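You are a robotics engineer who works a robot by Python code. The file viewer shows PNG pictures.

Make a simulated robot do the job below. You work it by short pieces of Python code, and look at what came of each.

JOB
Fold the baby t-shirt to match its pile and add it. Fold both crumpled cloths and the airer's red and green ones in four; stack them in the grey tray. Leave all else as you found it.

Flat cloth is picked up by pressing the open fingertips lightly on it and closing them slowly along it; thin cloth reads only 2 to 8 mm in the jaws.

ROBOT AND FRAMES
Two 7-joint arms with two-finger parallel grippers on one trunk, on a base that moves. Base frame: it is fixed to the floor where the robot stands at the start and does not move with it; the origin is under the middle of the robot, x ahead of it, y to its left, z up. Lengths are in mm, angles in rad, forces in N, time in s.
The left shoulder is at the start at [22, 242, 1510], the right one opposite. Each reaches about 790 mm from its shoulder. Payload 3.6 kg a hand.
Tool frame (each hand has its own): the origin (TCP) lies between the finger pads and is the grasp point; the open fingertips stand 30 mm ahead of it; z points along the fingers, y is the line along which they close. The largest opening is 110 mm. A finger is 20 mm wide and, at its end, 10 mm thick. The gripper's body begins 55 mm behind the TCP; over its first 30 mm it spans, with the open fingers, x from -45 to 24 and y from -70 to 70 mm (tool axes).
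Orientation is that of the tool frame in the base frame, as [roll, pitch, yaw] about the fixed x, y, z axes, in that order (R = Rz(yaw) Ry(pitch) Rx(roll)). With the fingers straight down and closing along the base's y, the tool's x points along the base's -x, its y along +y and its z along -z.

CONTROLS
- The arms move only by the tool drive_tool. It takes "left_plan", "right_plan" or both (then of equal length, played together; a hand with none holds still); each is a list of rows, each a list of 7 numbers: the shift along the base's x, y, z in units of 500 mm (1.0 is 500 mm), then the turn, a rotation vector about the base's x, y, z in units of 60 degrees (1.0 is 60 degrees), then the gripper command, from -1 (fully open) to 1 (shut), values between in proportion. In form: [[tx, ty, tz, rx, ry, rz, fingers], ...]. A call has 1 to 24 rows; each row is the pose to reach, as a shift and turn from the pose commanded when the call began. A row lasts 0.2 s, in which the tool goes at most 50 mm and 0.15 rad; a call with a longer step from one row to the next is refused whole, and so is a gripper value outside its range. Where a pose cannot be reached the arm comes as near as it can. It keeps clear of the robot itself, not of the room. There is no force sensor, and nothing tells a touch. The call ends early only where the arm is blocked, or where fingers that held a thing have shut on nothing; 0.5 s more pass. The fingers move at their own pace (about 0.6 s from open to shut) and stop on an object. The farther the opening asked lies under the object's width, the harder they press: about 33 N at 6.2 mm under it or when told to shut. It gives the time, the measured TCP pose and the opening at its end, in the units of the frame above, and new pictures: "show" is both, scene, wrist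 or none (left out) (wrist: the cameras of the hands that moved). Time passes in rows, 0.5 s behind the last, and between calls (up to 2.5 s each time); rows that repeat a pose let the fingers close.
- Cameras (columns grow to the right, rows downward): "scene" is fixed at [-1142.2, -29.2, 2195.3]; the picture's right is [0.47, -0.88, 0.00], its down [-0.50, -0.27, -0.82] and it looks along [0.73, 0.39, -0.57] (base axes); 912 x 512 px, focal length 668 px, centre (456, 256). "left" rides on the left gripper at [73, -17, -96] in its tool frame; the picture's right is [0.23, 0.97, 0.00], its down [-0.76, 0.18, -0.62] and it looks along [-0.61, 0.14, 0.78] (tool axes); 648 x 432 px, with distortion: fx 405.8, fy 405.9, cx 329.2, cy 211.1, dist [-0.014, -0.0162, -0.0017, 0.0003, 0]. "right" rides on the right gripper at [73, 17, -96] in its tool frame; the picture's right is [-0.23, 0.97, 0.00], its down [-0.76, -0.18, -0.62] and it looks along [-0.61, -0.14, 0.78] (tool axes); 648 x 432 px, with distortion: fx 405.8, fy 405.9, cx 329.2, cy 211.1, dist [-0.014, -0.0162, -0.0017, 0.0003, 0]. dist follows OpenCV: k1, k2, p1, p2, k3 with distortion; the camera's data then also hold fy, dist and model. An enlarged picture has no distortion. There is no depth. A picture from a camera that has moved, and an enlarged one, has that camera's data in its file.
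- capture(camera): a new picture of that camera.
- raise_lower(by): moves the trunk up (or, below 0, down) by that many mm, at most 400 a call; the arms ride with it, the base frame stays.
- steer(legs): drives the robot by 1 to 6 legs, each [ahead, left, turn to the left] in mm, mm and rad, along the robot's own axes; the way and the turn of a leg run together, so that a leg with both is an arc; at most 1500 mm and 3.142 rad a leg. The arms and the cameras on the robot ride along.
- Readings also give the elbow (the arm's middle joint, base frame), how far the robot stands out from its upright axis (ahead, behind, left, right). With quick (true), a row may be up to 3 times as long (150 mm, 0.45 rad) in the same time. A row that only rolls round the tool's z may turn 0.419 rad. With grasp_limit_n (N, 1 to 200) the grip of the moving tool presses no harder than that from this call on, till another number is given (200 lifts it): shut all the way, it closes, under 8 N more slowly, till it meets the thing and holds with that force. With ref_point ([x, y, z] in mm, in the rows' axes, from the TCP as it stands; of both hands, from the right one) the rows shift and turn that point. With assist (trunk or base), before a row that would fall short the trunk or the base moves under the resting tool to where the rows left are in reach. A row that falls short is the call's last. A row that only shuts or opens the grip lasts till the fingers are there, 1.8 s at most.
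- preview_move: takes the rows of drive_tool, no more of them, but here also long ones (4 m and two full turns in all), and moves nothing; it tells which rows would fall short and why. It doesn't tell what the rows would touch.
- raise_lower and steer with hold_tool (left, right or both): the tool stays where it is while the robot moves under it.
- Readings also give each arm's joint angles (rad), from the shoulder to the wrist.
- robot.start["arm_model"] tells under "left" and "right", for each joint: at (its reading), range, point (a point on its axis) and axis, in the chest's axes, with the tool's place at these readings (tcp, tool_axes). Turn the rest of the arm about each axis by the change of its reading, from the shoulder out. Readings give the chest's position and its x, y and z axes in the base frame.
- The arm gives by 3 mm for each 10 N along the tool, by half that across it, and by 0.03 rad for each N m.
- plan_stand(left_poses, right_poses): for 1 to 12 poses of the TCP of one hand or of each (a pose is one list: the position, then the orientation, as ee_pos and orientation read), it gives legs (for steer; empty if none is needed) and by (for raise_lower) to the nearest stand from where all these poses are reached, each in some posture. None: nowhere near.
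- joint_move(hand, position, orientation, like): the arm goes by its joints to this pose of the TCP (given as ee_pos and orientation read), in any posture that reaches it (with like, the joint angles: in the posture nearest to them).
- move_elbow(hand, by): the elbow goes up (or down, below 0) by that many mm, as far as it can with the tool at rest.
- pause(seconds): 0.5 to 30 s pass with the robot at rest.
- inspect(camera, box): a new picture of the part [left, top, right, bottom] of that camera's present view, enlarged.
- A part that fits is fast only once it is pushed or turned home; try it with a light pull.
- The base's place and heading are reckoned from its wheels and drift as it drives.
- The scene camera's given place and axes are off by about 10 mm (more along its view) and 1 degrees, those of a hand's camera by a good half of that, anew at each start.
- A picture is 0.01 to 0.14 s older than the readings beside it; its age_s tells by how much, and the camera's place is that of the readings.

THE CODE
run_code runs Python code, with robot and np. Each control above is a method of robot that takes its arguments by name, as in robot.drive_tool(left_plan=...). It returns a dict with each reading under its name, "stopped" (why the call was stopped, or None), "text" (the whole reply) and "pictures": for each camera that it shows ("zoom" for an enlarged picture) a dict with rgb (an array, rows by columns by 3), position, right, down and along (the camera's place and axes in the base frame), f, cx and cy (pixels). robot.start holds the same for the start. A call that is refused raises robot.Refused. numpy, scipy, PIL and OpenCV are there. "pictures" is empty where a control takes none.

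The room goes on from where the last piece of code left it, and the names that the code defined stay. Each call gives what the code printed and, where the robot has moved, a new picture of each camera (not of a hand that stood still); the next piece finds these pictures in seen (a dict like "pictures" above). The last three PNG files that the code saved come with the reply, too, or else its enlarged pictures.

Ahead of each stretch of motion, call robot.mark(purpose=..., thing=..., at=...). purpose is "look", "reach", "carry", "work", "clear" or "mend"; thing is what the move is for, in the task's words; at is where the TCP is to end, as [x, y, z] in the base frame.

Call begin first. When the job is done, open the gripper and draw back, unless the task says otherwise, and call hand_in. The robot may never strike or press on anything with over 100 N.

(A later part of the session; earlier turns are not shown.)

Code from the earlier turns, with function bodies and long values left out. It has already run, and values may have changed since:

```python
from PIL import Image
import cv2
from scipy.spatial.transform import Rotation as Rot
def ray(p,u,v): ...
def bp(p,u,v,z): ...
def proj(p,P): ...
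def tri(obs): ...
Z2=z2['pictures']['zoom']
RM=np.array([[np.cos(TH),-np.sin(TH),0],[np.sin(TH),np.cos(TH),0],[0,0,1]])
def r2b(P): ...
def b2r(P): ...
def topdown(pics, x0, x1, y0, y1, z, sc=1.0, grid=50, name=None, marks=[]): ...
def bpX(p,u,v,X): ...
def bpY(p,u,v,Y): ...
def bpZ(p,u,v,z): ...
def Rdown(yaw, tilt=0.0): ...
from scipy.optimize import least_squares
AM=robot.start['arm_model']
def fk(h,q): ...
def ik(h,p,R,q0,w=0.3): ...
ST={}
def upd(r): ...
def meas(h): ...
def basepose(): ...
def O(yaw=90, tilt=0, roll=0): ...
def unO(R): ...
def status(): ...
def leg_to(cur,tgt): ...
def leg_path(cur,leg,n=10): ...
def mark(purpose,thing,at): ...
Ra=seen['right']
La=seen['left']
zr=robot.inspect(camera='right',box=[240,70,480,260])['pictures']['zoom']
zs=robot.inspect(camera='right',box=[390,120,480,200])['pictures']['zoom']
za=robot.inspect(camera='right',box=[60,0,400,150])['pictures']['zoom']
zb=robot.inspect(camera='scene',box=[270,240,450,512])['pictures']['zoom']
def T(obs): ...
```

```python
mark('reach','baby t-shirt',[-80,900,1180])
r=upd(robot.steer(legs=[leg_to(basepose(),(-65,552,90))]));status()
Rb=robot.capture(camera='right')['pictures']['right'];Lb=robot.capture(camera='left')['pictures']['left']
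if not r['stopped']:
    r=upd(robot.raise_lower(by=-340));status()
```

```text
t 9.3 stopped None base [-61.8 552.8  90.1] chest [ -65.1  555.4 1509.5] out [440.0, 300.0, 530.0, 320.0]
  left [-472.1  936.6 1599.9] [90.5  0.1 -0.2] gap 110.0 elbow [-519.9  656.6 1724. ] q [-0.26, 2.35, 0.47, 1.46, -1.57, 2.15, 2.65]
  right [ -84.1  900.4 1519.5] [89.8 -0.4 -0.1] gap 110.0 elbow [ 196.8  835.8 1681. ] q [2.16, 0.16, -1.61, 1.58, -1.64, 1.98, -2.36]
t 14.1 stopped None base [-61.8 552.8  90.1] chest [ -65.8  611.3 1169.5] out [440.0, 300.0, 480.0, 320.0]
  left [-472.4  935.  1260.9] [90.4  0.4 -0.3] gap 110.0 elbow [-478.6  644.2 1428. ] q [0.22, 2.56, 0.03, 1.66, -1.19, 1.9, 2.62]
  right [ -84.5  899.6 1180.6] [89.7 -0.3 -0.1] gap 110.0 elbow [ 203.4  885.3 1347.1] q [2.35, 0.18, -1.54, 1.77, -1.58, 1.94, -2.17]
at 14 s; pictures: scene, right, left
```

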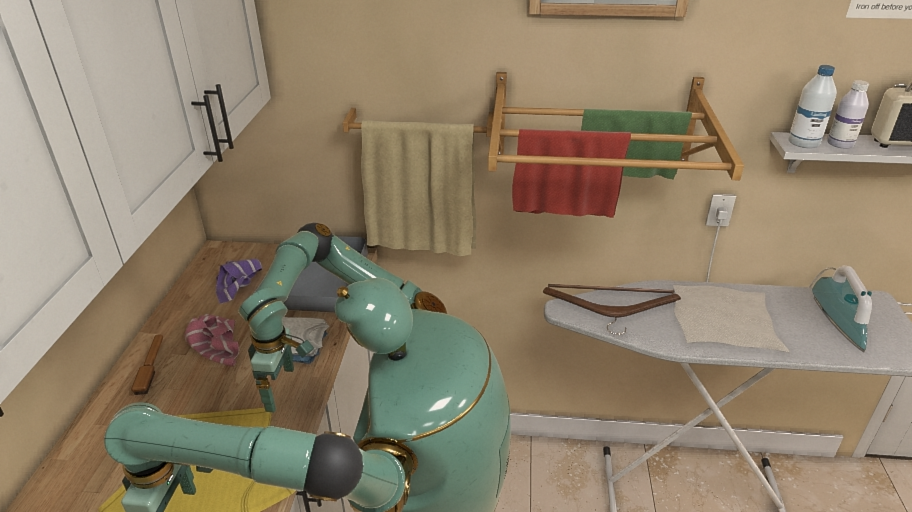

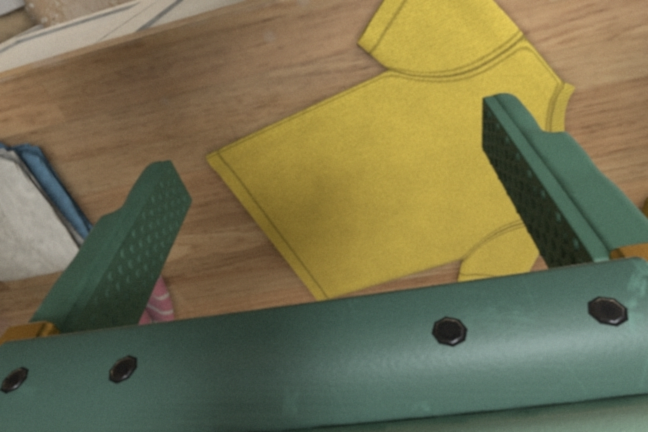

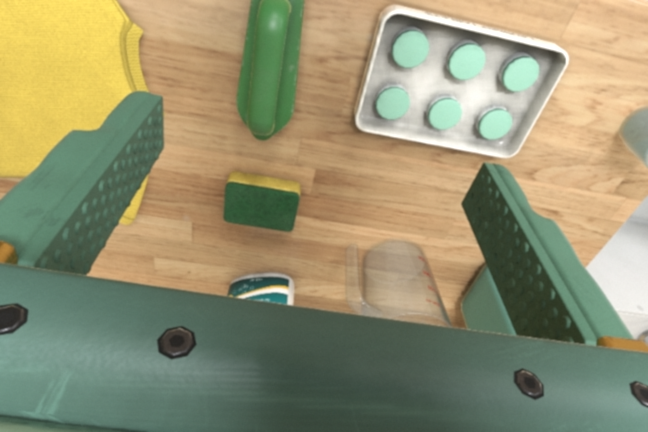

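```python
Rc=seen['right'];Lc=seen['left'];Sc=seen['scene']
ZA=robot.inspect(camera='scene',box=[490,90,750,235])['pictures']['zoom']
ZR=robot.inspect(camera='scene',box=[495,120,655,225])['pictures']['zoom']
ZG=robot.inspect(camera='scene',box=[570,100,720,190])['pictures']['zoom']
print(ST['chest axes'],ST['trunk travel left (down, up)'])
lib2=r'''
from scipy.interpolate import PchipInterpolator
D0=Rot.from_matrix(np.diag([1.,-1,-1]))
def O2(yaw,lean=0,roll=0): return Rot.from_euler('ZYX',[yaw,-lean,roll],degrees=True)*D0
def unO2(R,near=90):
    a=(R*D0).as_euler('ZYX',degrees=True);return np.array([(a[0]-near+180)%360-180+near,-a[1],a[2]])
RMr=Rot.from_matrix(RM)
# a hand state: [tip x,y,z (room), yaw, lean, roll, gap]; tip = 30 mm ahead of the TCP
def tcp_of(k):
    R=O2(*k[3:6]);return np.array(k[:3],float)-30*R.apply([0,0,1]),R
def state(h,near=None):
    p,R=meas(h)
    if near is None: near=CMD[h][3] if h in CMD else 180
    return np.r_[p+30*R.apply([0,0,1]),unO2(R,near),ST[h+'_finger_gap']]
CMD={}
def sync(*hs,keepgap=True):
    for h in hs or ('left','right'):
        g=CMD[h][6] if (h in CMD and keepgap) else None
        CMD[h]=state(h)
        if g is not None: CMD[h][6]=g
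def status():
    print('t',ST['clock'],'stopped',ST.get('stopped'),'base',np.array(basepose()),'chest',b2r(ST['chest position']))
    for h in('left','right'):
        s_=state(h);print(' ',h,'tip',s_,'err',(s_-CMD[h])[:6] if h in CMD else '','elbow',b2r(ST[h+'_elbow']),'q',[round(x,2) for x in ST[h+'_joint angles']])
def traj(h,keys):
    # keys: list of (n_rows, state)
    ts=np.r_[0,np.cumsum([k[0] for k in keys])];V=np.array([CMD[h]]+[k[1] for k in keys],float)
    tt=np.arange(1,ts[-1]+1)
    out=PchipInterpolator(ts,V,axis=0)(tt)
    out[:,6]=np.interp(tt,ts,V[:,6])
    return out
def rows_of(k0,K):
    p0,R0_=tcp_of(k0);rows=[];prev=np.zeros(3)
    for k in K:
        p,R=tcp_of(k);rv=r2b((R*R0_.inv()).as_rotvec());n=np.linalg.norm(rv)
        if n>1e-6:
            alt=rv*(1-2*np.pi/n)
            if np.linalg.norm(alt-prev)<np.linalg.norm(rv-prev): rv=alt
        prev=rv
        rows.append([*map(float,r2b(p-p0)/500),*map(float,rv/np.radians(60)),float(np.clip(1-2*k[6]/110,-1,1))])
    return rows
def steps(k0,K):
    A=[tcp_of(k) for k in [k0]+list(K)]
    return max(np.linalg.norm(a[0]-b[0]) for a,b in zip(A,A[1:])),max((a[1]*b[1].inv()).magnitude() for a,b in zip(A,A[1:]))
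def prep(left,right):
    Ks={h:(traj(h,k) if isinstance(k,list) else k) for h,k in(('left',left),('right',right)) if k is not None}
    n=max(len(K) for K in Ks.values())
    for h in Ks:
        if len(Ks[h])<n: Ks[h]=np.vstack([Ks[h],np.repeat(Ks[h][-1:],n-len(Ks[h]),0)])
    return Ks,n
def preview(left=None,right=None):
    Ks,n=prep(left,right)
    for h in Ks: print(h,n,'rows; max step %.1f mm %.3f rad'%steps(CMD[h],Ks[h]))
    idx=np.unique(np.linspace(0,n-1,min(n,24)).round().astype(int))
    r=robot.preview_move(**{h+'_plan':rows_of(CMD[h],Ks[h][idx]) for h in Ks});print(r['text'])
def go(left=None,right=None,quick=False,quiet=False,**kw):
    Ks,n=prep(left,right)
    for h in Ks:
        a,b=steps(CMD[h],Ks[h]);m=3 if quick else 1
        assert a<=49.9*m and b<=0.1499*m,(h,a,b)
    nc=-(-n//24);cuts=np.linspace(0,n,nc+1).round().astype(int)
    if quick: kw['quick']=True
    for i,j in zip(cuts,cuts[1:]):
        r=upd(robot.drive_tool(**{h+'_plan':rows_of(CMD[h],Ks[h][i:j]) for h in Ks},**kw))
        for h in Ks: CMD[h]=Ks[h][j-1].copy()
        if r['stopped']:
            print('STOPPED',r['text']);status();sync(*Ks);raise RuntimeError('stopped: '+str(r['stopped']))
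    if not quiet: status()
    return r
def K(p,yaw,lean=0,gap=0,roll=0): return np.r_[p,yaw,lean,roll,gap].astype(float)
def mod(k,d=(0,0,0),**kw):
    k=np.array(k,float);k[:3]+=d
    for n_,i in(('x',0),('y',1),('z',2),('yaw',3),('lean',4),('roll',5),('gap',6)):
        if n_ in kw:k[i]=kw[n_]
    return k
def mk(purpose,thing,k): mark(purpose,thing,tcp_of(k)[0])
def cap(c): return robot.capture(camera=c)['pictures'][c]
def zoom(c,box,name=None):
    p=robot.inspect(camera=c,box=[int(b) for b in box])['pictures']['zoom']
    if name: Image.fromarray(p['rgb']).save(name)
    return p
'''
exec(lib2)
CMD['left']=state('left',270);CMD['right']=state('right',270);status()
for nm,p in(('Rb',Rb),('Rc',Rc)):
    pass
topdown([Rb,Rc],-450,450,820,1400,905,1.3,name='top.png')
Image.fromarray(ZR['rgb']).save('a.png');Image.fromarray(ZG['rgb']).save('b.png')
```

```text
[[-0.389, 0.9066, -0.1638], [-0.919, -0.3943, -0.0003], [-0.0649, 0.1504, 0.9865]] [-283.0, 480.0]
t 14.1 stopped None base [-61.8 552.8  90.1] chest [ -65.8  611.3 1169.5]
  left tip [-472.3  935.2 1230.9  270.4   -0.4    0.3  110. ] err [0. 0. 0. 0. 0. 0.] elbow [-478.6  644.2 1428. ] q [0.22, 2.56, 0.03, 1.66, -1.19, 1.9, 2.62]
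  right tip [ -84.5  899.4 1150.6  269.7    0.3    0.1  110. ] err [0. 0. 0. 0. 0. 0.] elbow [ 203.4  885.3 1347.1] q [2.35, 0.18, -1.54, 1.77, -1.58, 1.94, -2.17]
at 14 s; pictures: top.png, a.png, b.png
```

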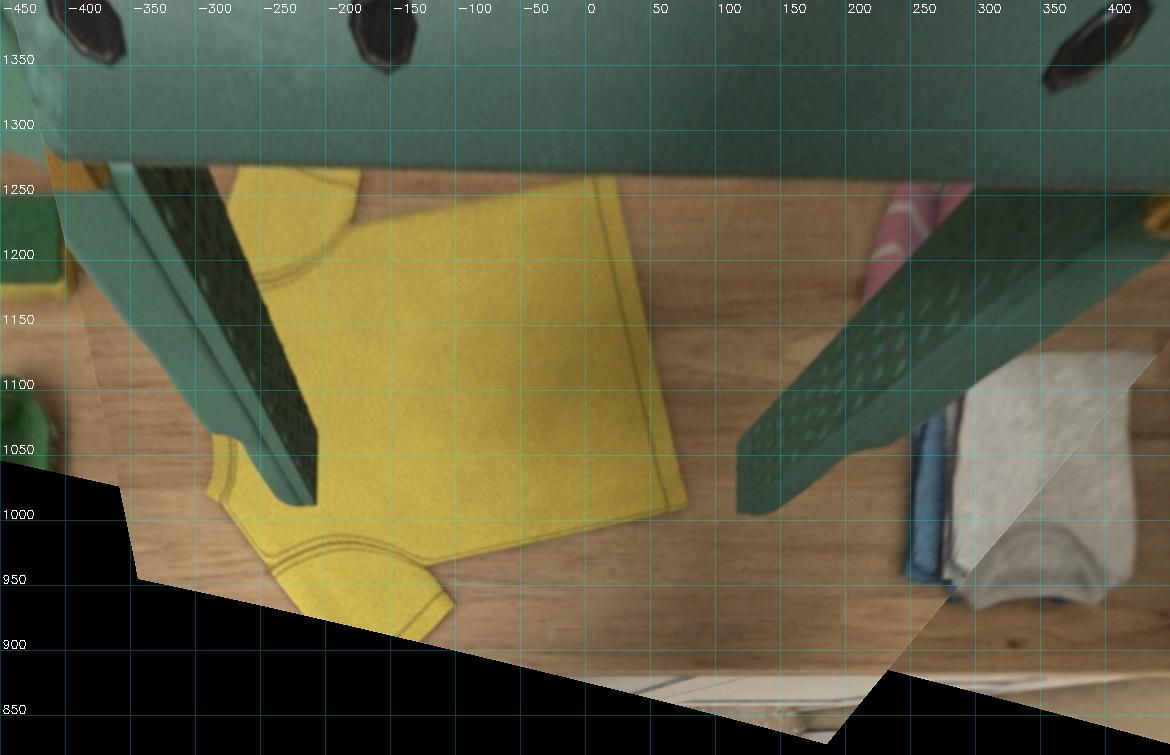

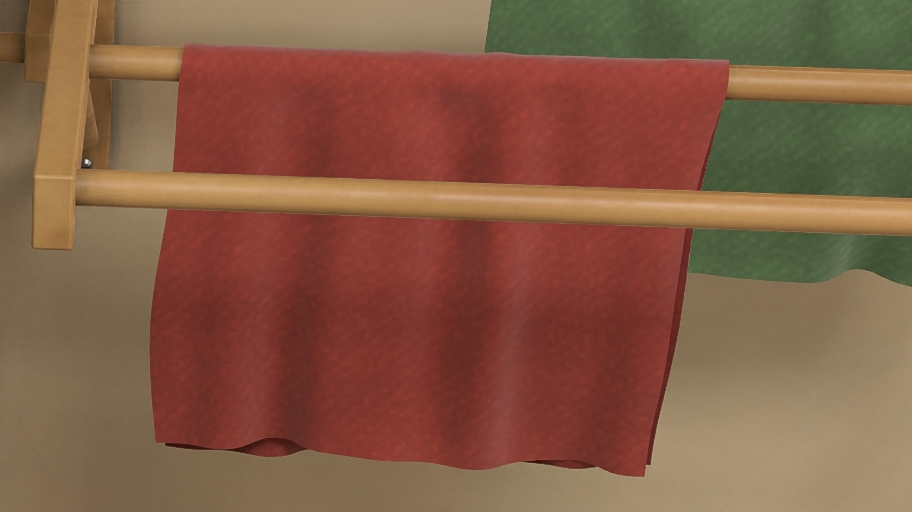

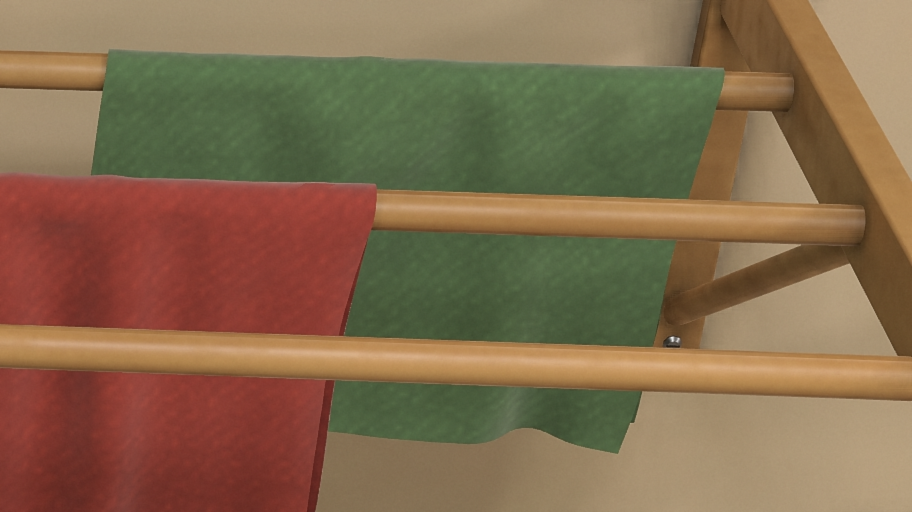

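```python
H0=np.array([50.,1137.5]);ang=12.3
U=np.array([np.cos(np.radians(ang)),np.sin(np.radians(ang))]);Vv=np.array([-U[1],U[0]])
def sp(a,b,z): return np.r_[H0-a*U+b*Vv,z]
YW=90+ang
gl=K(sp(248,-198,905),YW,5,32);gr=K(sp(26,-118,905),YW,35,30)
print(gl,gr)
hl=mod(gl,z=1000);hr=mod(gr,z=1000)
kl=[(12,K([-340,930,1130],186,0,70)),(12,hl)]
kr=[(12,K([20,960,1100],186,8,70)),(12,hr)]
def lin(h,k,n):
    s_=np.linspace(0,1,n+1)[1:];e=0.15
    s_=np.where(s_<e,s_**2/(2*e),np.where(s_>1-e,1-e-(1-s_)**2/(2*e),s_-e/2))/(1-e)
    return CMD[h]+s_[:,None]*(np.array(k)-CMD[h])
kl=lin('left',hl,24);kr=lin('right',hr,24)
preview(kl,kr)
```

```text
[-150.1  891.2  905.   102.3    5.     0.    32. ] [  49.7 1016.7  905.   102.3   35.     0.    30. ]
left 24 rows; max step 19.7 mm 0.144 rad
right 24 rows; max step 12.3 mm 0.146 rad
left hand would fall short: row 22, 23, 24 (row 22: joint 1, 2 at its end (1 is at the shoulder); short by 15.0 mm and 0.122 rad; the last pose is in reach with the trunk moved by 100.0 mm; with assist the robot looks for a place from which the rows are in reach)
at 14 s; pictures: scene
```

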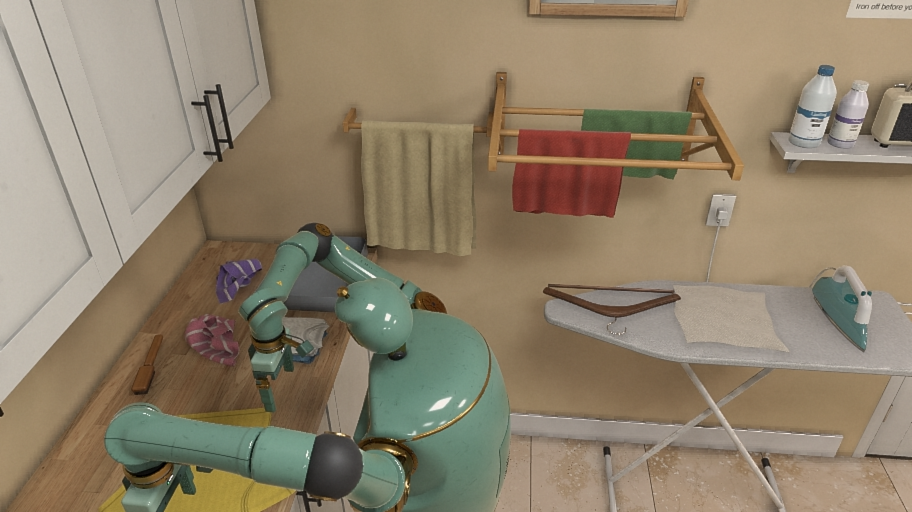

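```python
lib3=r'''
def chest():
    A=np.array(ST['chest axes']).T;return b2r(ST['chest position']),RM.T@A
def to_chest(k,ch=None):
    c,A=ch or chest();p,R=tcp_of(k);return A.T@(p-c),A.T@R.as_matrix()
def margin(h,q):
    lo,hi=np.array(AM[h]['range']).T;return np.minimum(q-lo,hi-q)
def sols(h,k,ch=None,n=40,seed=0):
    c,A=ch or chest();p,R=to_chest(k,(c,A));rng=np.random.default_rng(seed);lo,hi=np.array(AM[h]['range']).T;out=[]
    for i in range(n):
        q,e=ik(h,p,R,rng.uniform(lo,hi),w=0.05)
        if e<1: out.append((q,A@fk(h,q)[2][3]+c))
    return sorted(out,key=lambda o:-margin(h,o[0]).min())
def follow(h,Ks,q=None,ch=None,show=3):
    c,A=ch or chest();q=np.array(ST[h+'_joint angles'] if q is None else q);res=[]
    for i,k in enumerate(Ks):
        q,e=ik(h,*to_chest(k,(c,A)),q,w=3);P=fk(h,q)[2]@A.T+c;res.append((q,e,P))
        if show and (i%show==0 or i==len(Ks)-1): print(i,'e%.0f'%e,[float(round(x,2)) for x in q],'elbow',P[3],'wrist',P[5])
    return res
'''
exec(lib3)
for k in (gl,K(sp(250,200,905),YW,25,30)):
    print(k)
    for q,e in sols('left',k)[:14]: print([float(round(x,2)) for x in q],e,round(margin('left',q).min(),2))
follow('right',kr,show=6);
```

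```text
[-150.1  891.2  905.   102.3    5.     0.    32. ]
[2.37, 0.18, -2.33, 2.32, -1.76, 0.9, 1.87] [-342.7  891.5 1335.7] 0.19
[1.59, 0.5, -1.6, 2.32, -2.46, 1.99, 1.37] [-432.5  914.4 1125. ] 0.19
[1.16, 0.43, -1.19, 2.32, 2.32, -2.72, -0.08] [-413.9  882.8 1014.9] 0.14
[1.35, 0.48, -1.37, 2.32, -2.76, 2.33, 1.1] [-427.7  900.4 1063.2] 0.1
[1.34, 0.48, -1.36, 2.32, -2.78, 2.36, 1.08] [-427.   899.3 1059.6] 0.08
[-236.9 1279.7  905.   102.3   25.     0.    30. ]
[1.56, 0.25, -1.4, 0.86, 1.46, -1.49, -1.84] [-356.5  935.5 1116.2] 0.65
[1.58, 0.25, -1.47, 0.86, -2.48, 1.46, 0.47] [-357.4  936.4 1122.8] 0.39
[1.22, -0.07, -0.25, 0.86, 0.58, -1.82, -2.13] [-279.8  914.4 1037.5] 0.33
[1.22, -0.07, -0.25, 0.86, 2.58, 1.82, -0.14] [-280.1  914.4 1037.4] 0.29
[1.21, -0.12, -0.13, 0.86, 2.46, 1.82, -0.2] [-267.2  912.1 1035.8] 0.28
[1.53, 0.24, -1.33, 0.86, -2.62, 1.53, 0.41] [-355.1  934.4 1108.9] 0.24
[1.92, 0.13, -2.37, 0.86, -1.52, 1.0, 0.66] [-328.   940.6 1203.6] 0.2
[1.5, 0.24, -1.27, 0.86, -2.68, 1.56, 0.38] [-353.5  933.6 1103.3] 0.18
[1.48, 0.23, -1.22, 0.86, -2.73, 1.58, 0.36] [-352.   932.8 1098.9] 0.13
[1.48, 0.23, -1.21, 0.86, -2.74, 1.58, 0.35] [-351.6  932.6 1097.8] 0.12
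[1.22, -0.31, 0.3, 0.86, 2.09, 1.74, -0.35] [-222.2  905.8 1044.1] 0.1
[1.26, 0.04, -0.5, 0.86, 2.82, 1.8, -0.01] [-305.   919.3 1045.9] 0.04
[1.25, -0.36, 0.45, 0.86, 1.99, 1.69, -0.39] [-209.3  904.4 1051. ] 0.04
0 e0 [2.35, 0.19, -1.54, 1.76, -1.58, 1.94, -2.15] elbow [ 204.3  886.2 1346.5] wrist [ -83.8  902.2 1369.6]
6 e0 [2.2, 0.36, -1.57, 1.82, -1.57, 1.85, -1.5] elbow [ 256.6  902.3 1301.5] wrist [ -26.7  955.  1329.4]
12 e0 [2.02, 0.65, -1.53, 2.03, -1.7, 1.58, -0.59] elbow [ 340.   887.3 1242.3] wrist [  62.   961.1 1275.5]
18 e0 [1.89, 0.81, -1.56, 2.31, -2.23, 1.48, 0.46] elbow [ 381.5  864.8 1204.2] wrist [  96.3  913.4 1215. ]
23 e0 [1.87, 0.74, -1.66, 2.37, -2.63, 1.71, 0.95] elbow [ 365.2  879.2 1197.2] wrist [  76.6  893.4 1180.2]
at 14 s; pictures: none, as the robot has not moved
```

```python
hl=mod(gl,(-10,25,0),z=1040,lean=0)
ql,e=ik('left',*to_chest(hl),np.array([2.3,0.4,-1.9,2.2,-1.8,1.4,1.6]),w=1);print(ql.round(2).tolist(),e)
c,A=chest();q0=np.array(ST['left_joint angles'])
for s_ in np.linspace(0,1,9):
    p,R,P=fk('left',q0+s_*(ql-q0));print(A@(p+30*R[:,2])+c,A@R[:,2]*10,'elbow',A@P[3]+c,'wrist',A@P[5]+c)
```

```text
[2.34, 0.52, -1.87, 2.16, -1.58, 1.57, 1.25] 0.0031919890496599898
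[-471.9  934.8 1231.5] [  0.    0.1 -10. ] elbow [-478.8  644.8 1428.4] wrist [-473.   933.3 1451.5]
[-526.2  902.1 1192.7] [ 2.1  1.1 -9.7] elbow [-543.4  592.8 1369.2] wrist [-572.   878.4 1406.6]
[-527.1  898.6 1132.9] [ 4.1  1.6 -9. ] elbow [-590.1  578.6 1291.3] wrist [-618.   864.1 1330.3]
[-478.6  920.9 1083.1] [ 5.8  1.3 -8. ] elbow [-615.6  606.1 1217.2] wrist [-606.3  892.2 1260. ]
[-396.1  948.2 1059.7] [ 6.7  0.3 -7.4] elbow [-618.5  666.8 1167.7] wrist [-543.6  941.  1222.8]
[-302.   959.5 1058.1] [ 6.6 -0.9 -7.5] elbow [-599.4  743.2 1156.2] wrist [-446.1  979.5 1223.1]
[-220.   948.6 1061. ] [ 5.3 -1.7 -8.3] elbow [-560.5  813.8 1184.9] wrist [-335.7  986.1 1244.4]
[-169.4  927.3 1054.3] [ 3.  -1.5 -9.4] elbow [-505.7  859.7 1245.1] wrist [-234.5  959.3 1262. ]
[-160.1  916.2 1040. ] [  0.   0. -10.] elbow [-439.3  869.1 1320.4] wrist [-160.2  916.3 1260. ]
at 14 s; pictures: none, as the robot has not moved
```

```python
def jm(h,k,like=None):
    p,R=tcp_of(k);kw={} if like is None else {'like':[float(x) for x in like]}
    r=upd(robot.joint_move(hand=h,position=[float(x) for x in r2b(p)],orientation=[float(x) for x in (RMr*R).as_euler('xyz')],**kw))
    g=CMD[h][6];CMD[h]=np.array(k,float);CMD[h][6]=g;sync(h);status();return r
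hr=mod(gr,(10,-10,0),z=1010,lean=30)
mk('reach','baby t-shirt',hr)
go(right=lin('right',hr,24),quiet=True)
mk('reach','baby t-shirt',hl)
jm('left',hl,ql)
```

```text
t 24.0 stopped None base [-61.8 552.8  90.1] chest [ -65.4  611.6 1169.7]
  left tip [-160.   916.1 1040.1  102.5   -0.2    0.1  110. ] err [0. 0. 0. 0. 0. 0.] elbow [-440.2  871.8 1315. ] q [2.31, 0.53, -1.85, 2.16, -1.6, 1.59, 1.25]
  right tip [  60.1 1006.9 1009.1  102.3   30.     0.2   30.4] err [ 0.4  0.2 -0.9 -0.  -0.   0.2] elbow [ 371.6  871.  1214.8] q [1.94, 0.77, -1.66, 2.35, -2.45, 1.69, 0.91]
at 24 s; pictures: scene, right, left
```

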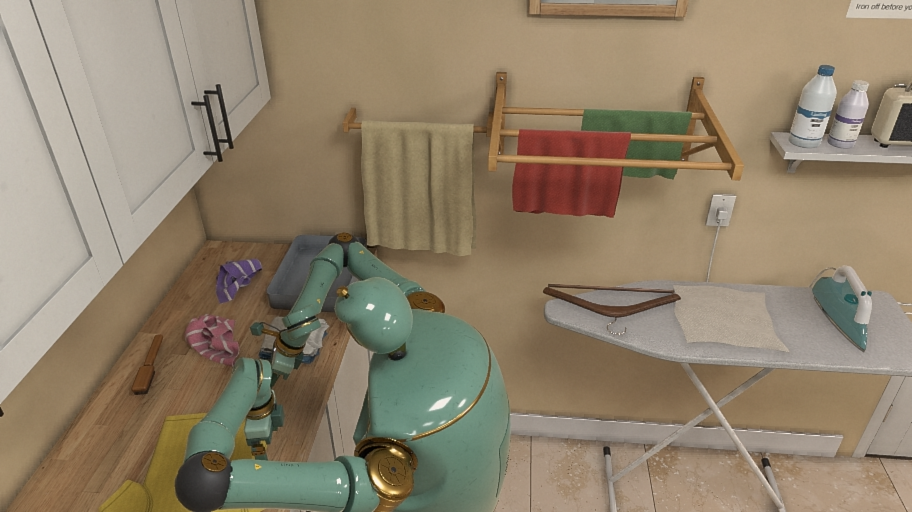

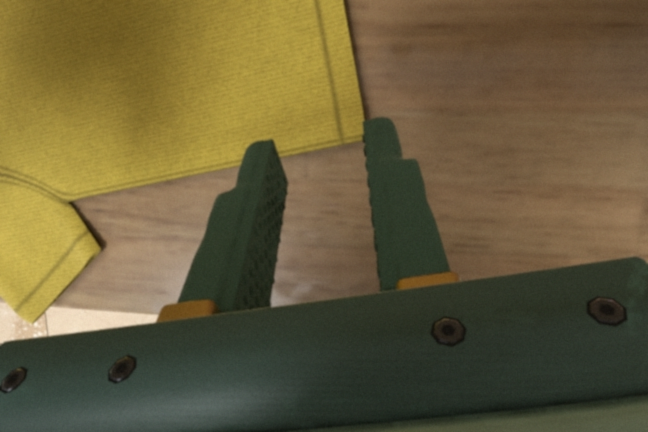

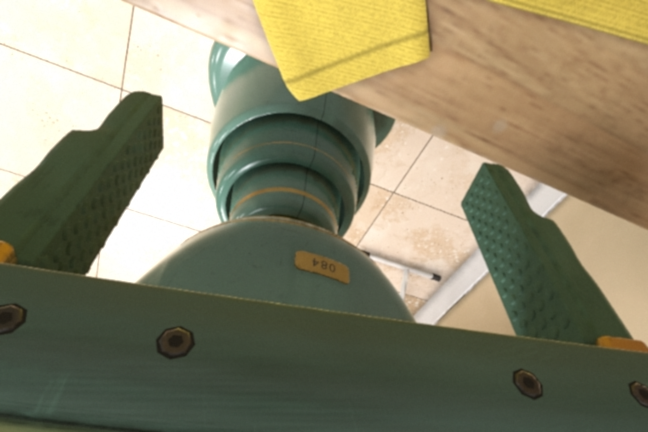

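```python
Rd=cap('right');Ld=cap('left')
lib4=r'''
CAL={'left':np.zeros(6),'right':np.zeros(6),'scene':np.zeros(6)}
def cor(p,c,x=None):
    x=CAL[c] if x is None else x
    M=np.array([p['right'],p['down'],p['along']],float).T
    u_,_,vt=np.linalg.svd(M);M=u_@vt
    q=dict(p);q['position']=np.array(p['position'])+M@x[3:];M=M@Rot.from_rotvec(x[:3]).as_matrix()
    q['right'],q['down'],q['along']=M.T;return q
def gmask(p):
    hsv=cv2.cvtColor(np.ascontiguousarray(p['rgb']),cv2.COLOR_RGB2HSV)
    m=((hsv[...,0]>38)&(hsv[...,0]<105)&(hsv[...,1]>25))|(hsv[...,2]<40)
    m=cv2.morphologyEx(m.astype(np.uint8),cv2.MORPH_OPEN,np.ones((3,3),np.uint8))
    m=cv2.dilate(m,np.ones((13,13),np.uint8));m[335:]=1
    return m==0
def rect(p,box,z,sc):
    im=topdown([p],*box,z,sc,grid=0);q=dict(p);q['rgb']=np.repeat((gmask(p)*255).astype(np.uint8)[...,None],3,2)
    m=topdown([q],*box,z,sc,grid=0)[...,0]>250
    g=cv2.cvtColor(im,cv2.COLOR_RGB2GRAY).astype(np.float32)+5;g=np.log(g)
    return cv2.GaussianBlur(g,(0,0),1.3*sc)-cv2.GaussianBlur(g,(0,0),6*sc),m
def match(pa,pb,box,z,sc=1.0,w=20,sr=24,thr=0.72):
    A,ma=rect(pa,box,z,sc);B,mb=rect(pb,box,z,sc);out=[];Hh,W=A.shape
    for y in range(w,Hh-w,14):
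        for x in range(w,W-w,14):
            if not ma[y-w:y+w+1,x-w:x+w+1].all() or not mb[y,x]: continue
            y0,y1,x0,x1=max(0,y-w-sr),min(Hh,y+w+sr+1),max(0,x-w-sr),min(W,x+w+sr+1)
            C=cv2.matchTemplate(B[y0:y1,x0:x1],A[y-w:y+w+1,x-w:x+w+1],cv2.TM_CCOEFF_NORMED)
            j,i=np.unravel_index(C.argmax(),C.shape)
            if C[j,i]<thr or j<1 or i<1 or j>C.shape[0]-2 or i>C.shape[1]-2: continue
            if not mb[y0+j:y0+j+2*w+1,x0+i:x0+i+2*w+1].all(): continue
            C2=C.copy();C2[max(0,j-4):j+5,max(0,i-4):i+5]=-1
            if C2.max()>C[j,i]-0.07: continue
            di=(C[j,i-1]-C[j,i+1])/(2*(C[j,i-1]-2*C[j,i]+C[j,i+1]));dj=(C[j-1,i]-C[j+1,i])/(2*(C[j-1,i]-2*C[j,i]+C[j+1,i]))
            Pa=[box[0]+x/sc,box[3]-y/sc,z];Pb=[box[0]+(x0+i+di+w)/sc,box[3]-(y0+j+dj+w)/sc,z]
            out.append(np.r_[proj(pa,r2b(Pa)),proj(pb,r2b(Pb))])
    return np.array(out).reshape(-1,4)
def bpv(p,uv,z):
    uv=np.array(uv,float).reshape(-1,2)
    Km=np.array([[p['f'],0,p['cx']],[0,p.get('fy',p['f']),p['cy']],[0,0,1]])
    xy=cv2.undistortPoints(uv[:,None,:],Km,np.array(p['dist'],float) if p.get('dist') is not None else None)[:,0]
    d=p['along']+xy[:,:1]*p['right']+xy[:,1:]*p['down']
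    return b2r(p['position']+d*((z-p['position'][2])/d[:,2])[:,None])
'''
exec(lib4)
VW={'Rb':(Rb,'right'),'Rc':(Rc,'right'),'Rd':(Rd,'right'),'Lb':(Lb,'left'),'Lc':(Lc,'left'),'Ld':(Ld,'left')}
MT={}
import itertools
for a,b in itertools.combinations(VW,2):
    m=match(VW[a][0],VW[b][0],(-385,235,850,1340),905)
    if len(m)>=2: MT[a,b]=m;d=bpv(VW[b][0],m[:,2:],905)-bpv(VW[a][0],m[:,:2],905);print(a,b,len(m),np.median(d,0),d.std(0))
def fit(VW,MT,z0=905,fixz=None):
    def f(x):
        C={'left':x[:6],'right':x[6:12]};res=[];z=x[12] if fixz is None else fixz
        off={n:x[13+3*i:16+3*i] for i,n in enumerate(VW)}
        P={}
        for n,(p,c) in VW.items():
            P[n]=cor(p,c,C[c]);P[n]['position']=P[n]['position']+off[n]
        for (a,b),m in MT.items():
            res.append(((bpv(P[a],m[:,:2],z)-bpv(P[b],m[:,2:],z))[:,:2]/max(1,(len(m)/12)**.5)).ravel())
        return np.r_[np.concatenate(res),x[:3]/.008,x[3:6]/4,x[6:9]/.008,x[9:12]/4,x[13:]/1.5,(x[12]-z0)/100]
    x0=np.zeros(13+3*len(VW));x0[12]=z0
    r=least_squares(f,x0,loss='soft_l1',x_scale='jac');sd=np.sqrt(np.diag(np.linalg.inv(r.jac.T@r.jac)))
    print('z',r.x[12],'+-',sd[12],'L',np.degrees(r.x[:3]).round(2).tolist(),r.x[3:6],'R',np.degrees(r.x[6:9]).round(2).tolist(),r.x[9:12],'rms',np.sqrt(np.mean(r.fun**2)),'off',r.x[13:])
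    return r.x
xx=fit(VW,MT)
```

```text
Rb Rc 129 [1.9 3.4 0. ] [1.8 1.6 0. ]
Rb Rd 27 [-1.1 10.8  0. ] [ 1.9 11.7  0. ]
Rb Lb 67 [ 5.9 11.8  0. ] [2.  5.5 0. ]
Rb Lc 18 [2.4 9.  0. ] [2.1 1.2 0. ]
Rc Rd 41 [-7.6  5.5  0. ] [2.3 4.6 0. ]
Rc Lb 14 [ 7.3 20.7  0. ] [2.6 5.7 0. ]
Rc Lc 7 [6. 4. 0.] [1.8 3.2 0. ]
Rc Ld 24 [-1.1  5.4  0. ] [0.4 0.5 0. ]
Rd Ld 4 [ 9.  -4.8  0. ] [4.1 4.3 0. ]
Lb Lc 45 [-1.8  2.8  0. ] [0.8 0.7 0. ]
z 908.3683491425027 +- 3.5892492777804037 L [0.12, 0.4, 0.93] [-4.2 -1.7  2.1] R [-0.39, 0.21, -1.07] [ 3.1  0.8 -0.3] rms 1.8896776240322573 off [-1.6  1.   0.3  0.4 -0.7  0.3 -0.5  0.3 -0.3  1.   0.1 -0.6 -0.1 -0.3 -1.9  0.5 -0.4  4.1]
at 24 s; pictures: none, as the robot has not moved
```

```python
def prune(VW,MT,x,thr=3.5):
    C={'left':x[:6],'right':x[6:12]};P={}
    for i,(n,(p,c)) in enumerate(VW.items()):
        P[n]=cor(p,c,C[c]);P[n]['position']=P[n]['position']+x[13+3*i:16+3*i]
    o={}
    for (a,b),m in MT.items():
        k=np.linalg.norm(bpv(P[a],m[:,:2],x[12])-bpv(P[b],m[:,2:],x[12]),axis=1)<thr
        if k.sum()>=2:o[a,b]=m[k]
    return o
MT=prune(VW,MT,xx);xx=fit(VW,MT);CAL['left']=xx[:6];CAL['right']=xx[6:12]
ZT=xx[12]
r_=cor(Rd,'right');l_=cor(Ld,'left');rc=cor(Rc,'right');rb=cor(Rb,'right')
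print('cuff top',bpZ(r_,32,321,ZT),bpZ(l_,300,100,ZT),'cuff bot',bpZ(r_,102,250,ZT),bpZ(l_,429,56,ZT),bpZ(rc,358,43,ZT))
print('hem',bpZ(r_,366,140,ZT),bpZ(rc,207,158,ZT))
print(T([(r_,32,321),(l_,300,100)]),T([(r_,102,250),(l_,429,56),(rc,358,43)]))
topdown([rb],-450,500,820,1400,ZT,1.3,name='top.png');
```

```text
z 907.6682973493346 +- 3.475749758926187 L [0.08, 0.38, 0.88] [-3.2 -1.5  1.8] R [-0.53, 0.16, -1.1] [ 3.8 -0.1 -0.5] rms 0.47987560348491787 off [-1.7  0.4  1.   0.6 -0.3  0.1 -0.5  0.5 -0.7  0.9  0.1 -0.4 -0.1 -0.4 -1.9  0.5 -0.3  2.1]
cuff top [-161.1  874.3  907.7] [-162.7  875.5  907.7] cuff bot [-100.8  932.2  907.7] [-101.1  935.6  907.7] [-102.2  937.7  907.7]
hem [  74.2 1012.   907.7] [  74.6 1019.4  907.7]
(array([-162.4,  874.2,  906.2]), [0.6, 0.6]) (array([-101.2,  935.2,  909.4]), [2.9, 0.8, 2.2])
at 24 s; pictures: top.png
```

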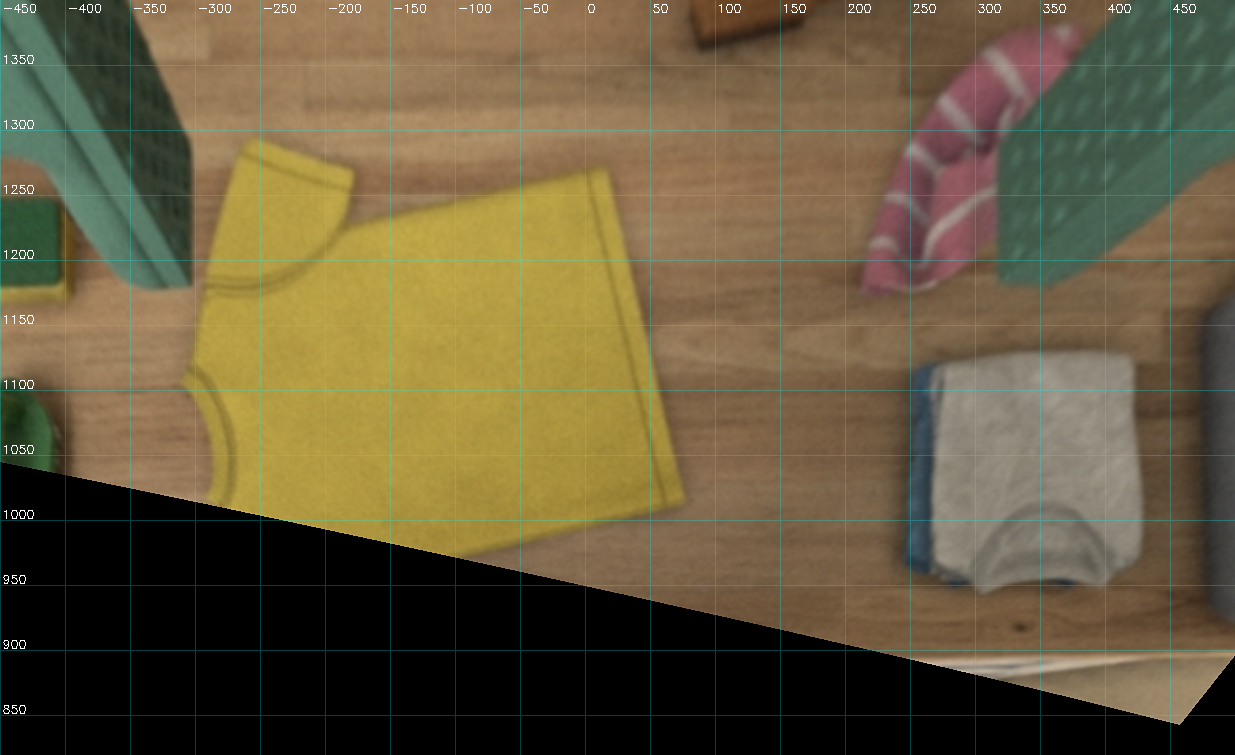

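```python
H0=np.array([45.7,1142.5]);ang=12.6
U=np.array([np.cos(np.radians(ang)),np.sin(np.radians(ang))]);Vv=np.array([-U[1],U[0]]);YW=90+ang
def low(lean): return 10*abs(np.sin(np.radians(lean)))
gl=K(sp(248,-191,904+low(5)),YW,5,32);gr=K(sp(27,-112,904+low(35)),YW,35,30)
kl=[(6,mod(gl,(0,0,25))),(4,gl)];kr=[(6,mod(gr,(0,0,25))),(4,gr)]
preview(kl,kr)
mk('reach','baby t-shirt',gl)
go(kl,kr)
```

```text
left 10 rows; max step 25.2 mm 0.023 rad
right 10 rows; max step 17.3 mm 0.023 rad
every row is in reach
t 26.1 stopped None base [-61.7 552.9  90.1] chest [ -65.4  609.8 1169.5]
  left tip [-154.2  902.   910.8  102.5    5.4   -0.4   32. ] err [ 0.4 -0.   6.  -0.1  0.4 -0.4] elbow [-410.   912.1 1255.9] q [2.09, 0.41, -2.05, 2.3, -2.02, 1.36, 1.67]
  right tip [  44.1 1027.8  915.6  102.8   35.7    0.    30.4] err [0.3 0.5 5.9 0.2 0.7 0. ] elbow [ 354.9  887.9 1155. ] q [1.72, 0.7, -1.83, 2.3, -2.86, 1.56, 1.09]
at 26 s; pictures: scene, right, left
```

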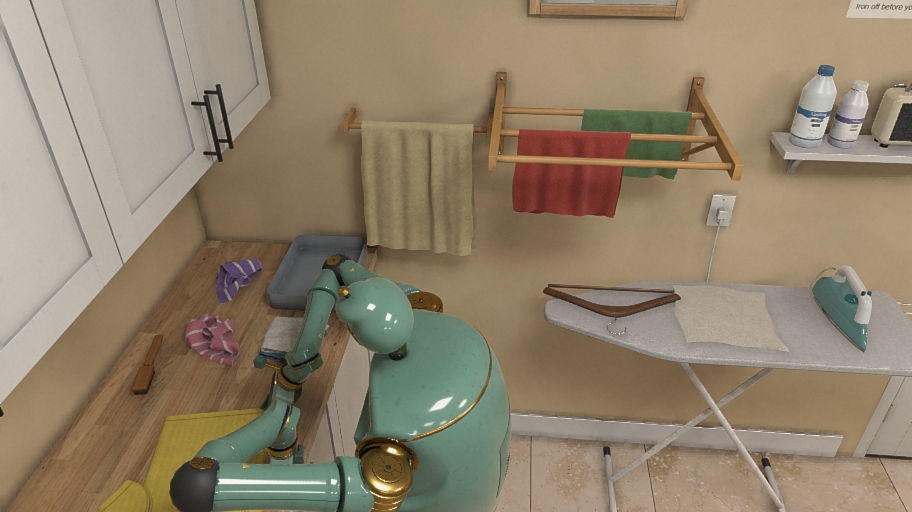

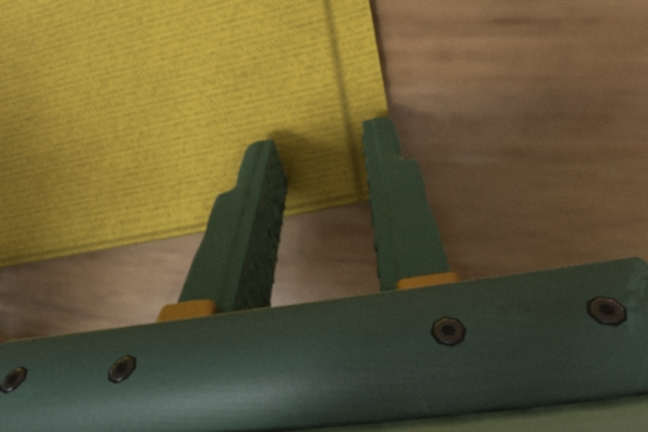

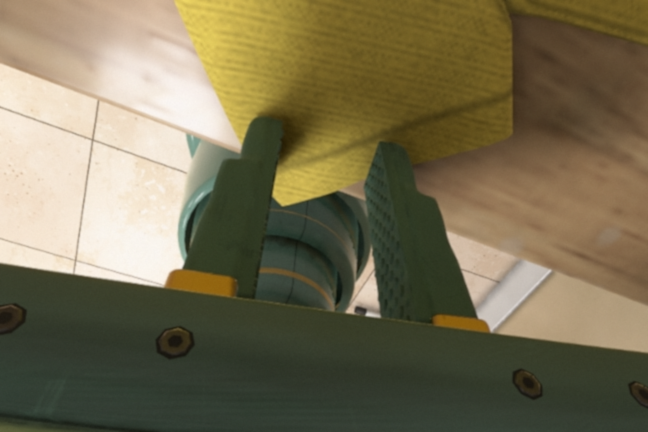

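```python
ZT=909.
gl2=mod(gl,(0,0,3));gr2=mod(gr,(0,0,3))
mk('work','baby t-shirt',mod(gl2,(0,0,20)))
kl=[(1,gl2),(6,mod(gl2,gap=0)),(2,mod(gl2,gap=0)),(3,mod(gl2,(*(4*Vv),22),gap=0))]
kr=[(1,gr2),(6,mod(gr2,gap=0)),(2,mod(gr2,gap=0)),(3,mod(gr2,(*(3*Vv),15),gap=0))]
go(kl,kr)
```

```text
t 34.1 stopped None base [-61.9 552.8  90.1] chest [ -65.4  612.  1168.7]
  left tip [-156.4  905.1  930.3  102.5    5.3    0.1    3.1] err [-0.8 -0.8  0.5 -0.1  0.3  0.1] elbow [-414.6  906.5 1268.1] q [2.13, 0.43, -2.01, 2.3, -1.95, 1.39, 1.62]
  right tip [  43.6 1030.   927.2  102.7   34.8    0.2    3.9] err [ 0.5 -0.2 -0.6  0.1 -0.2  0.2] elbow [ 356.2  888.5 1161.9] q [1.75, 0.7, -1.8, 2.29, -2.8, 1.57, 1.05]
at 34 s; pictures: scene, right, left
```

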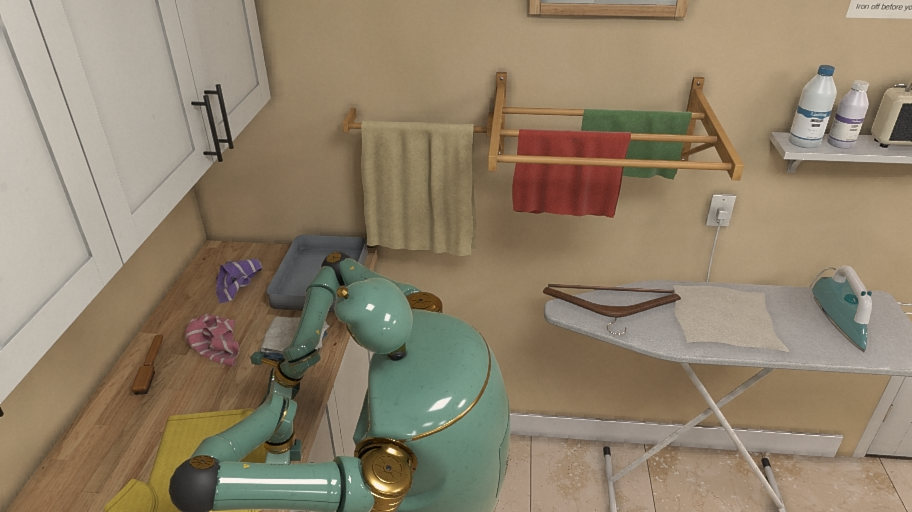

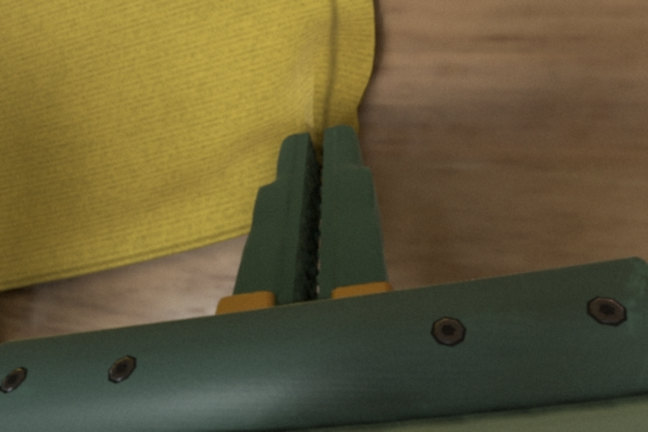

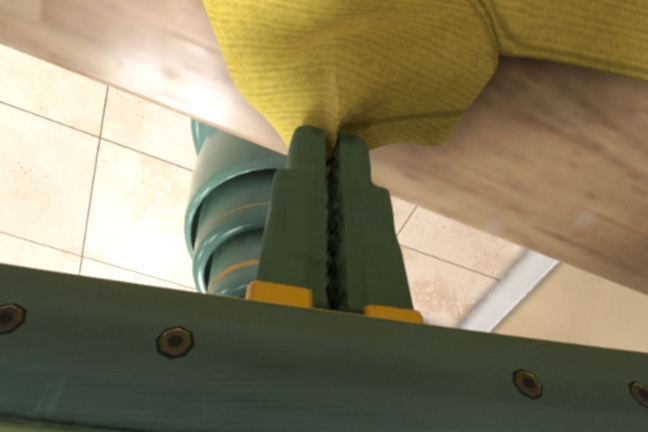

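```python
kl=[(3,K(sp(248,-155,ZT+68),YW,0)),(3,K(sp(248,-85,ZT+98),YW,-8)),(3,K(sp(248,-20,ZT+62),YW,-15)),(4,K(sp(248,20,ZT+22),YW,-18))]
kr=[(3,K(sp(27,-98,ZT+34),YW,20)),(3,K(sp(27,-80,ZT+42),YW,2)),(3,K(sp(27,-62,ZT+34),YW,-14)),(4,K(sp(27,-48,ZT+22),YW,-25))]
preview(kl,kr)
```

```text
left 13 rows; max step 29.3 mm 0.050 rad
right 13 rows; max step 10.2 mm 0.108 rad
every row is in reach
at 35 s; pictures: scene
```

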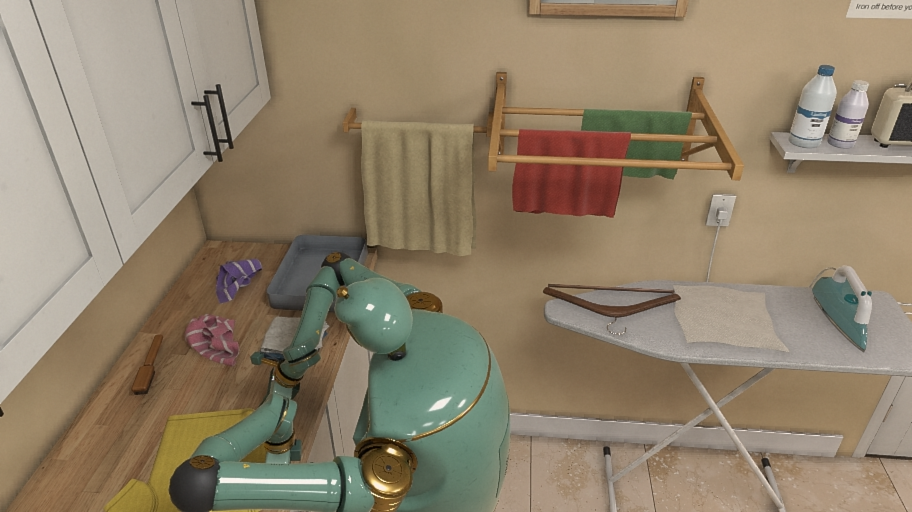

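```python
mk('work','baby t-shirt',kl[-1][1])
go(kl,kr)
zoom('scene',[60,370,340,512],'a.png')
```

```text
t 38.2 stopped None base [-61.8 552.8  90.1] chest [ -65.4  611.9 1168.8]
  left tip [-200.6 1107.6  931.1  102.2  -17.7   -0.3    3.1] err [ 0.1 -0.3  0.1 -0.4  0.3 -0.3] elbow [-366.7  934.8 1210. ] q [1.93, 0.27, -2.08, 1.04, -1.49, 1.8, 0.27]
  right tip [  29.8 1090.1  930.2  102.6  -24.9    0.2    4.2] err [-0.1  0.3 -0.8  0.   0.1  0.2] elbow [ 170.4  944.9 1181. ] q [1.82, 0.07, -1.95, 0.81, -1.81, 2.17, -0.29]
at 38 s; pictures: scene, right, left, a.png
```

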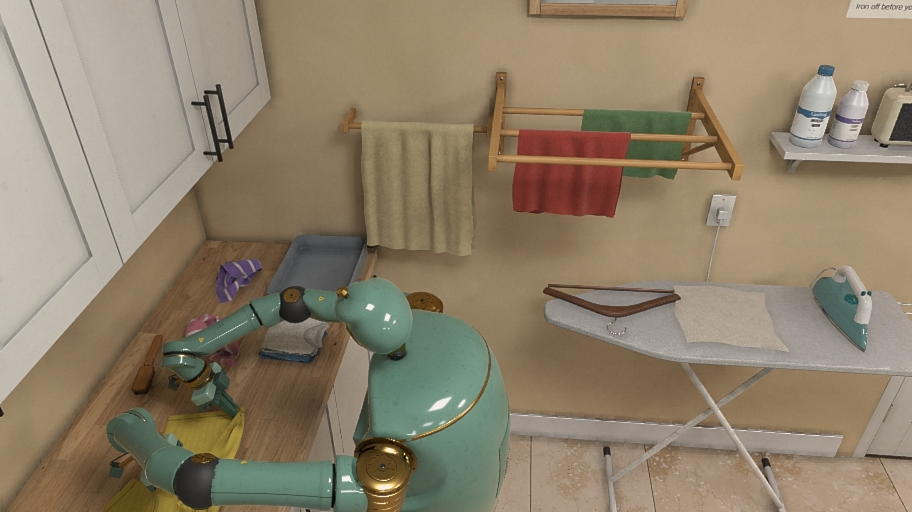

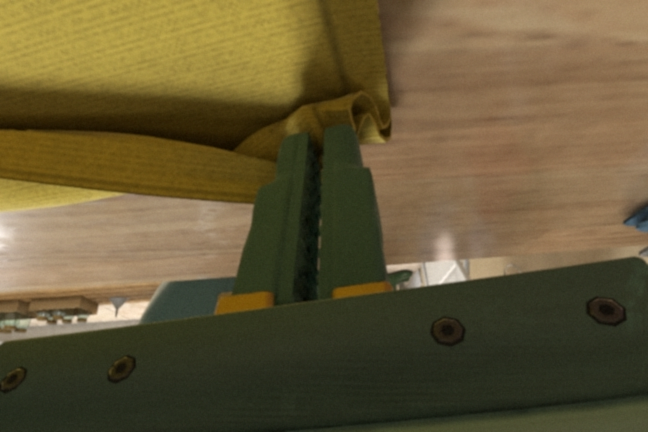

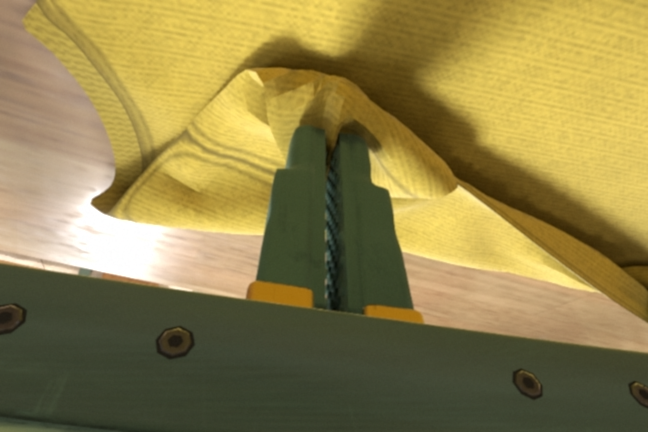

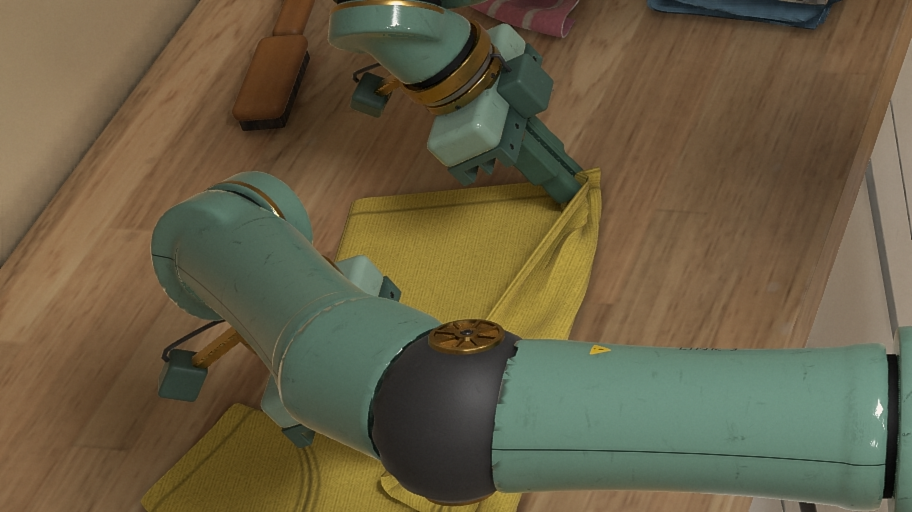

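```python
def ab(P): d=np.array(P)[:2]-H0;return np.array([-d@U,d@Vv])
l_=cor(seen['left'],'left');r_=cor(seen['right'],'right')
for nm,u,v,z in(('neck far',24,17,2),('neck near',92,203,2),('fold',120,218,6),('fold',250,232,6),('fold',420,256,6),('fold',590,290,6),('sleeve bend',250,70,22)):
    print(nm,ab(bpZ(l_,u,v,ZT+z)))
for nm,u,v,z in(('hem',378,5,1),('hem',390,100,1),('hem fold',390,140,5),('fold',10,211,6),('fold',110,197,6)):
    print(nm,ab(bpZ(r_,u,v,ZT+z)))
Z=zoom('scene',[60,370,340,512])
for nm,(u,v),(u0,v0) in(('hem far',(355,200),(345,201)),('sleeve far',(236,404),(220,407))):
    print(nm,ab(bpZ(Z,u,v,ZT)),ab(bpZ(Z2,u0,v0,ZT)))
print('fold hem',ab(bpZ(Z,602,215,ZT+8)),ab(bpZ(Z,571,340,ZT+8)), 'orig near hem',ab(bpZ(Z2,690,169,ZT)))
```

```text
neck far [353.1  36.7]
neck near [359.2 -69.5]
fold [344.7 -73.8]
fold [276.3 -68.1]
fold [179.6 -67. ]
fold [ 57.6 -79.1]
sleeve bend [279.5  49.3]
hem [-0.7 -9.7]
hem [ -1.4 -51. ]
hem fold [  0.5 -70.7]
fold [185.6 -70.4]
fold [132.8 -74. ]
hem far [ -3.8 105.8] [ -3.8 113.2]
sleeve far [180. 147.] [181.2 157.5]
fold hem [ 43.8 -88.1] [160.7 -81.1] orig near hem [  -2.9 -148.3]
at 38 s; pictures: 048_zoom.png
```

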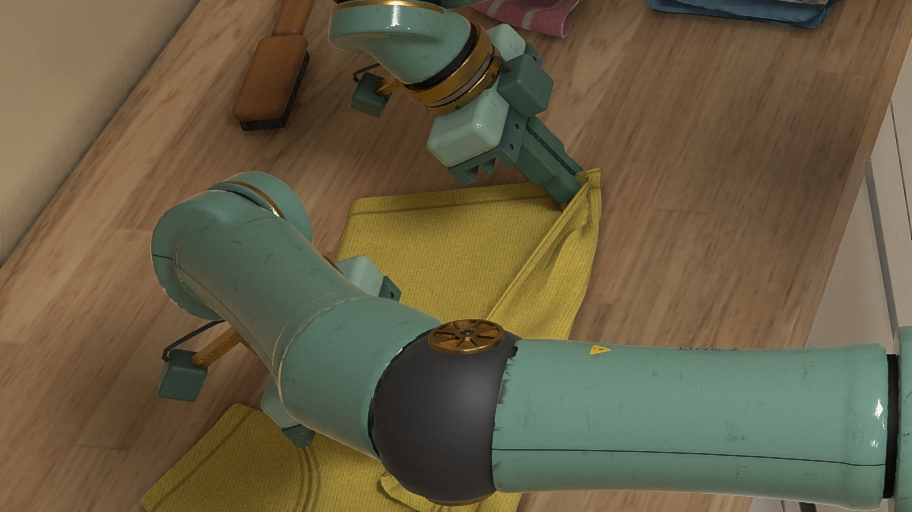

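```python
l0=CMD['left'].copy();r0=CMD['right'].copy()
def db(b,z=0,a=0): return np.r_[b*Vv-a*U,z]
hl=K(sp(250,150,ZT+190),YW,28,32);hr=K(sp(40,115,ZT+190),YW,28,30)
kl=[(3,mod(l0,db(-22,2))),(2,mod(l0,db(-21,2),gap=16)),(4,mod(l0,db(20,8),gap=20,lean=-10)),(8,hl)]
kr=[(3,mod(r0,db(-3,-2))),(2,mod(r0,db(0,-3),gap=14)),(4,mod(r0,db(45,-2),gap=16,lean=-14)),(8,hr)]
preview(kl,kr)
mk('clear','baby t-shirt',hl)
go(kl,kr)
topdown([cor(seen['left'],'left'),cor(seen['right'],'right')],-400,200,900,1350,ZT,1.6,name='top.png');
```

```text
left 17 rows; max step 32.6 mm 0.111 rad
right 17 rows; max step 35.6 mm 0.117 rad
every row is in reach
t 42.3 stopped None base [-61.8 552.8  90.1] chest [ -65.5  611.5 1169.7]
  left tip [-230.6 1234.1 1099.2  102.1   28.2    0.1   32. ] err [ 0.4 -0.3  0.2 -0.5  0.2  0.1] elbow [-381.5  899.9 1307.2] q [2.26, 0.32, -2.09, 1.21, -1.81, 1.41, 0.64]
  right tip [ -18.8 1245.5 1098.   102.4   28.     0.1   28.3] err [-0.4 -0.5 -1.  -0.2  0.   0.1] elbow [ 196.1  931.6 1254.1] q [2.03, 0.16, -1.68, 0.99, -2.02, 1.52, 0.2]
at 42 s; pictures: scene, right, left, top.png
```

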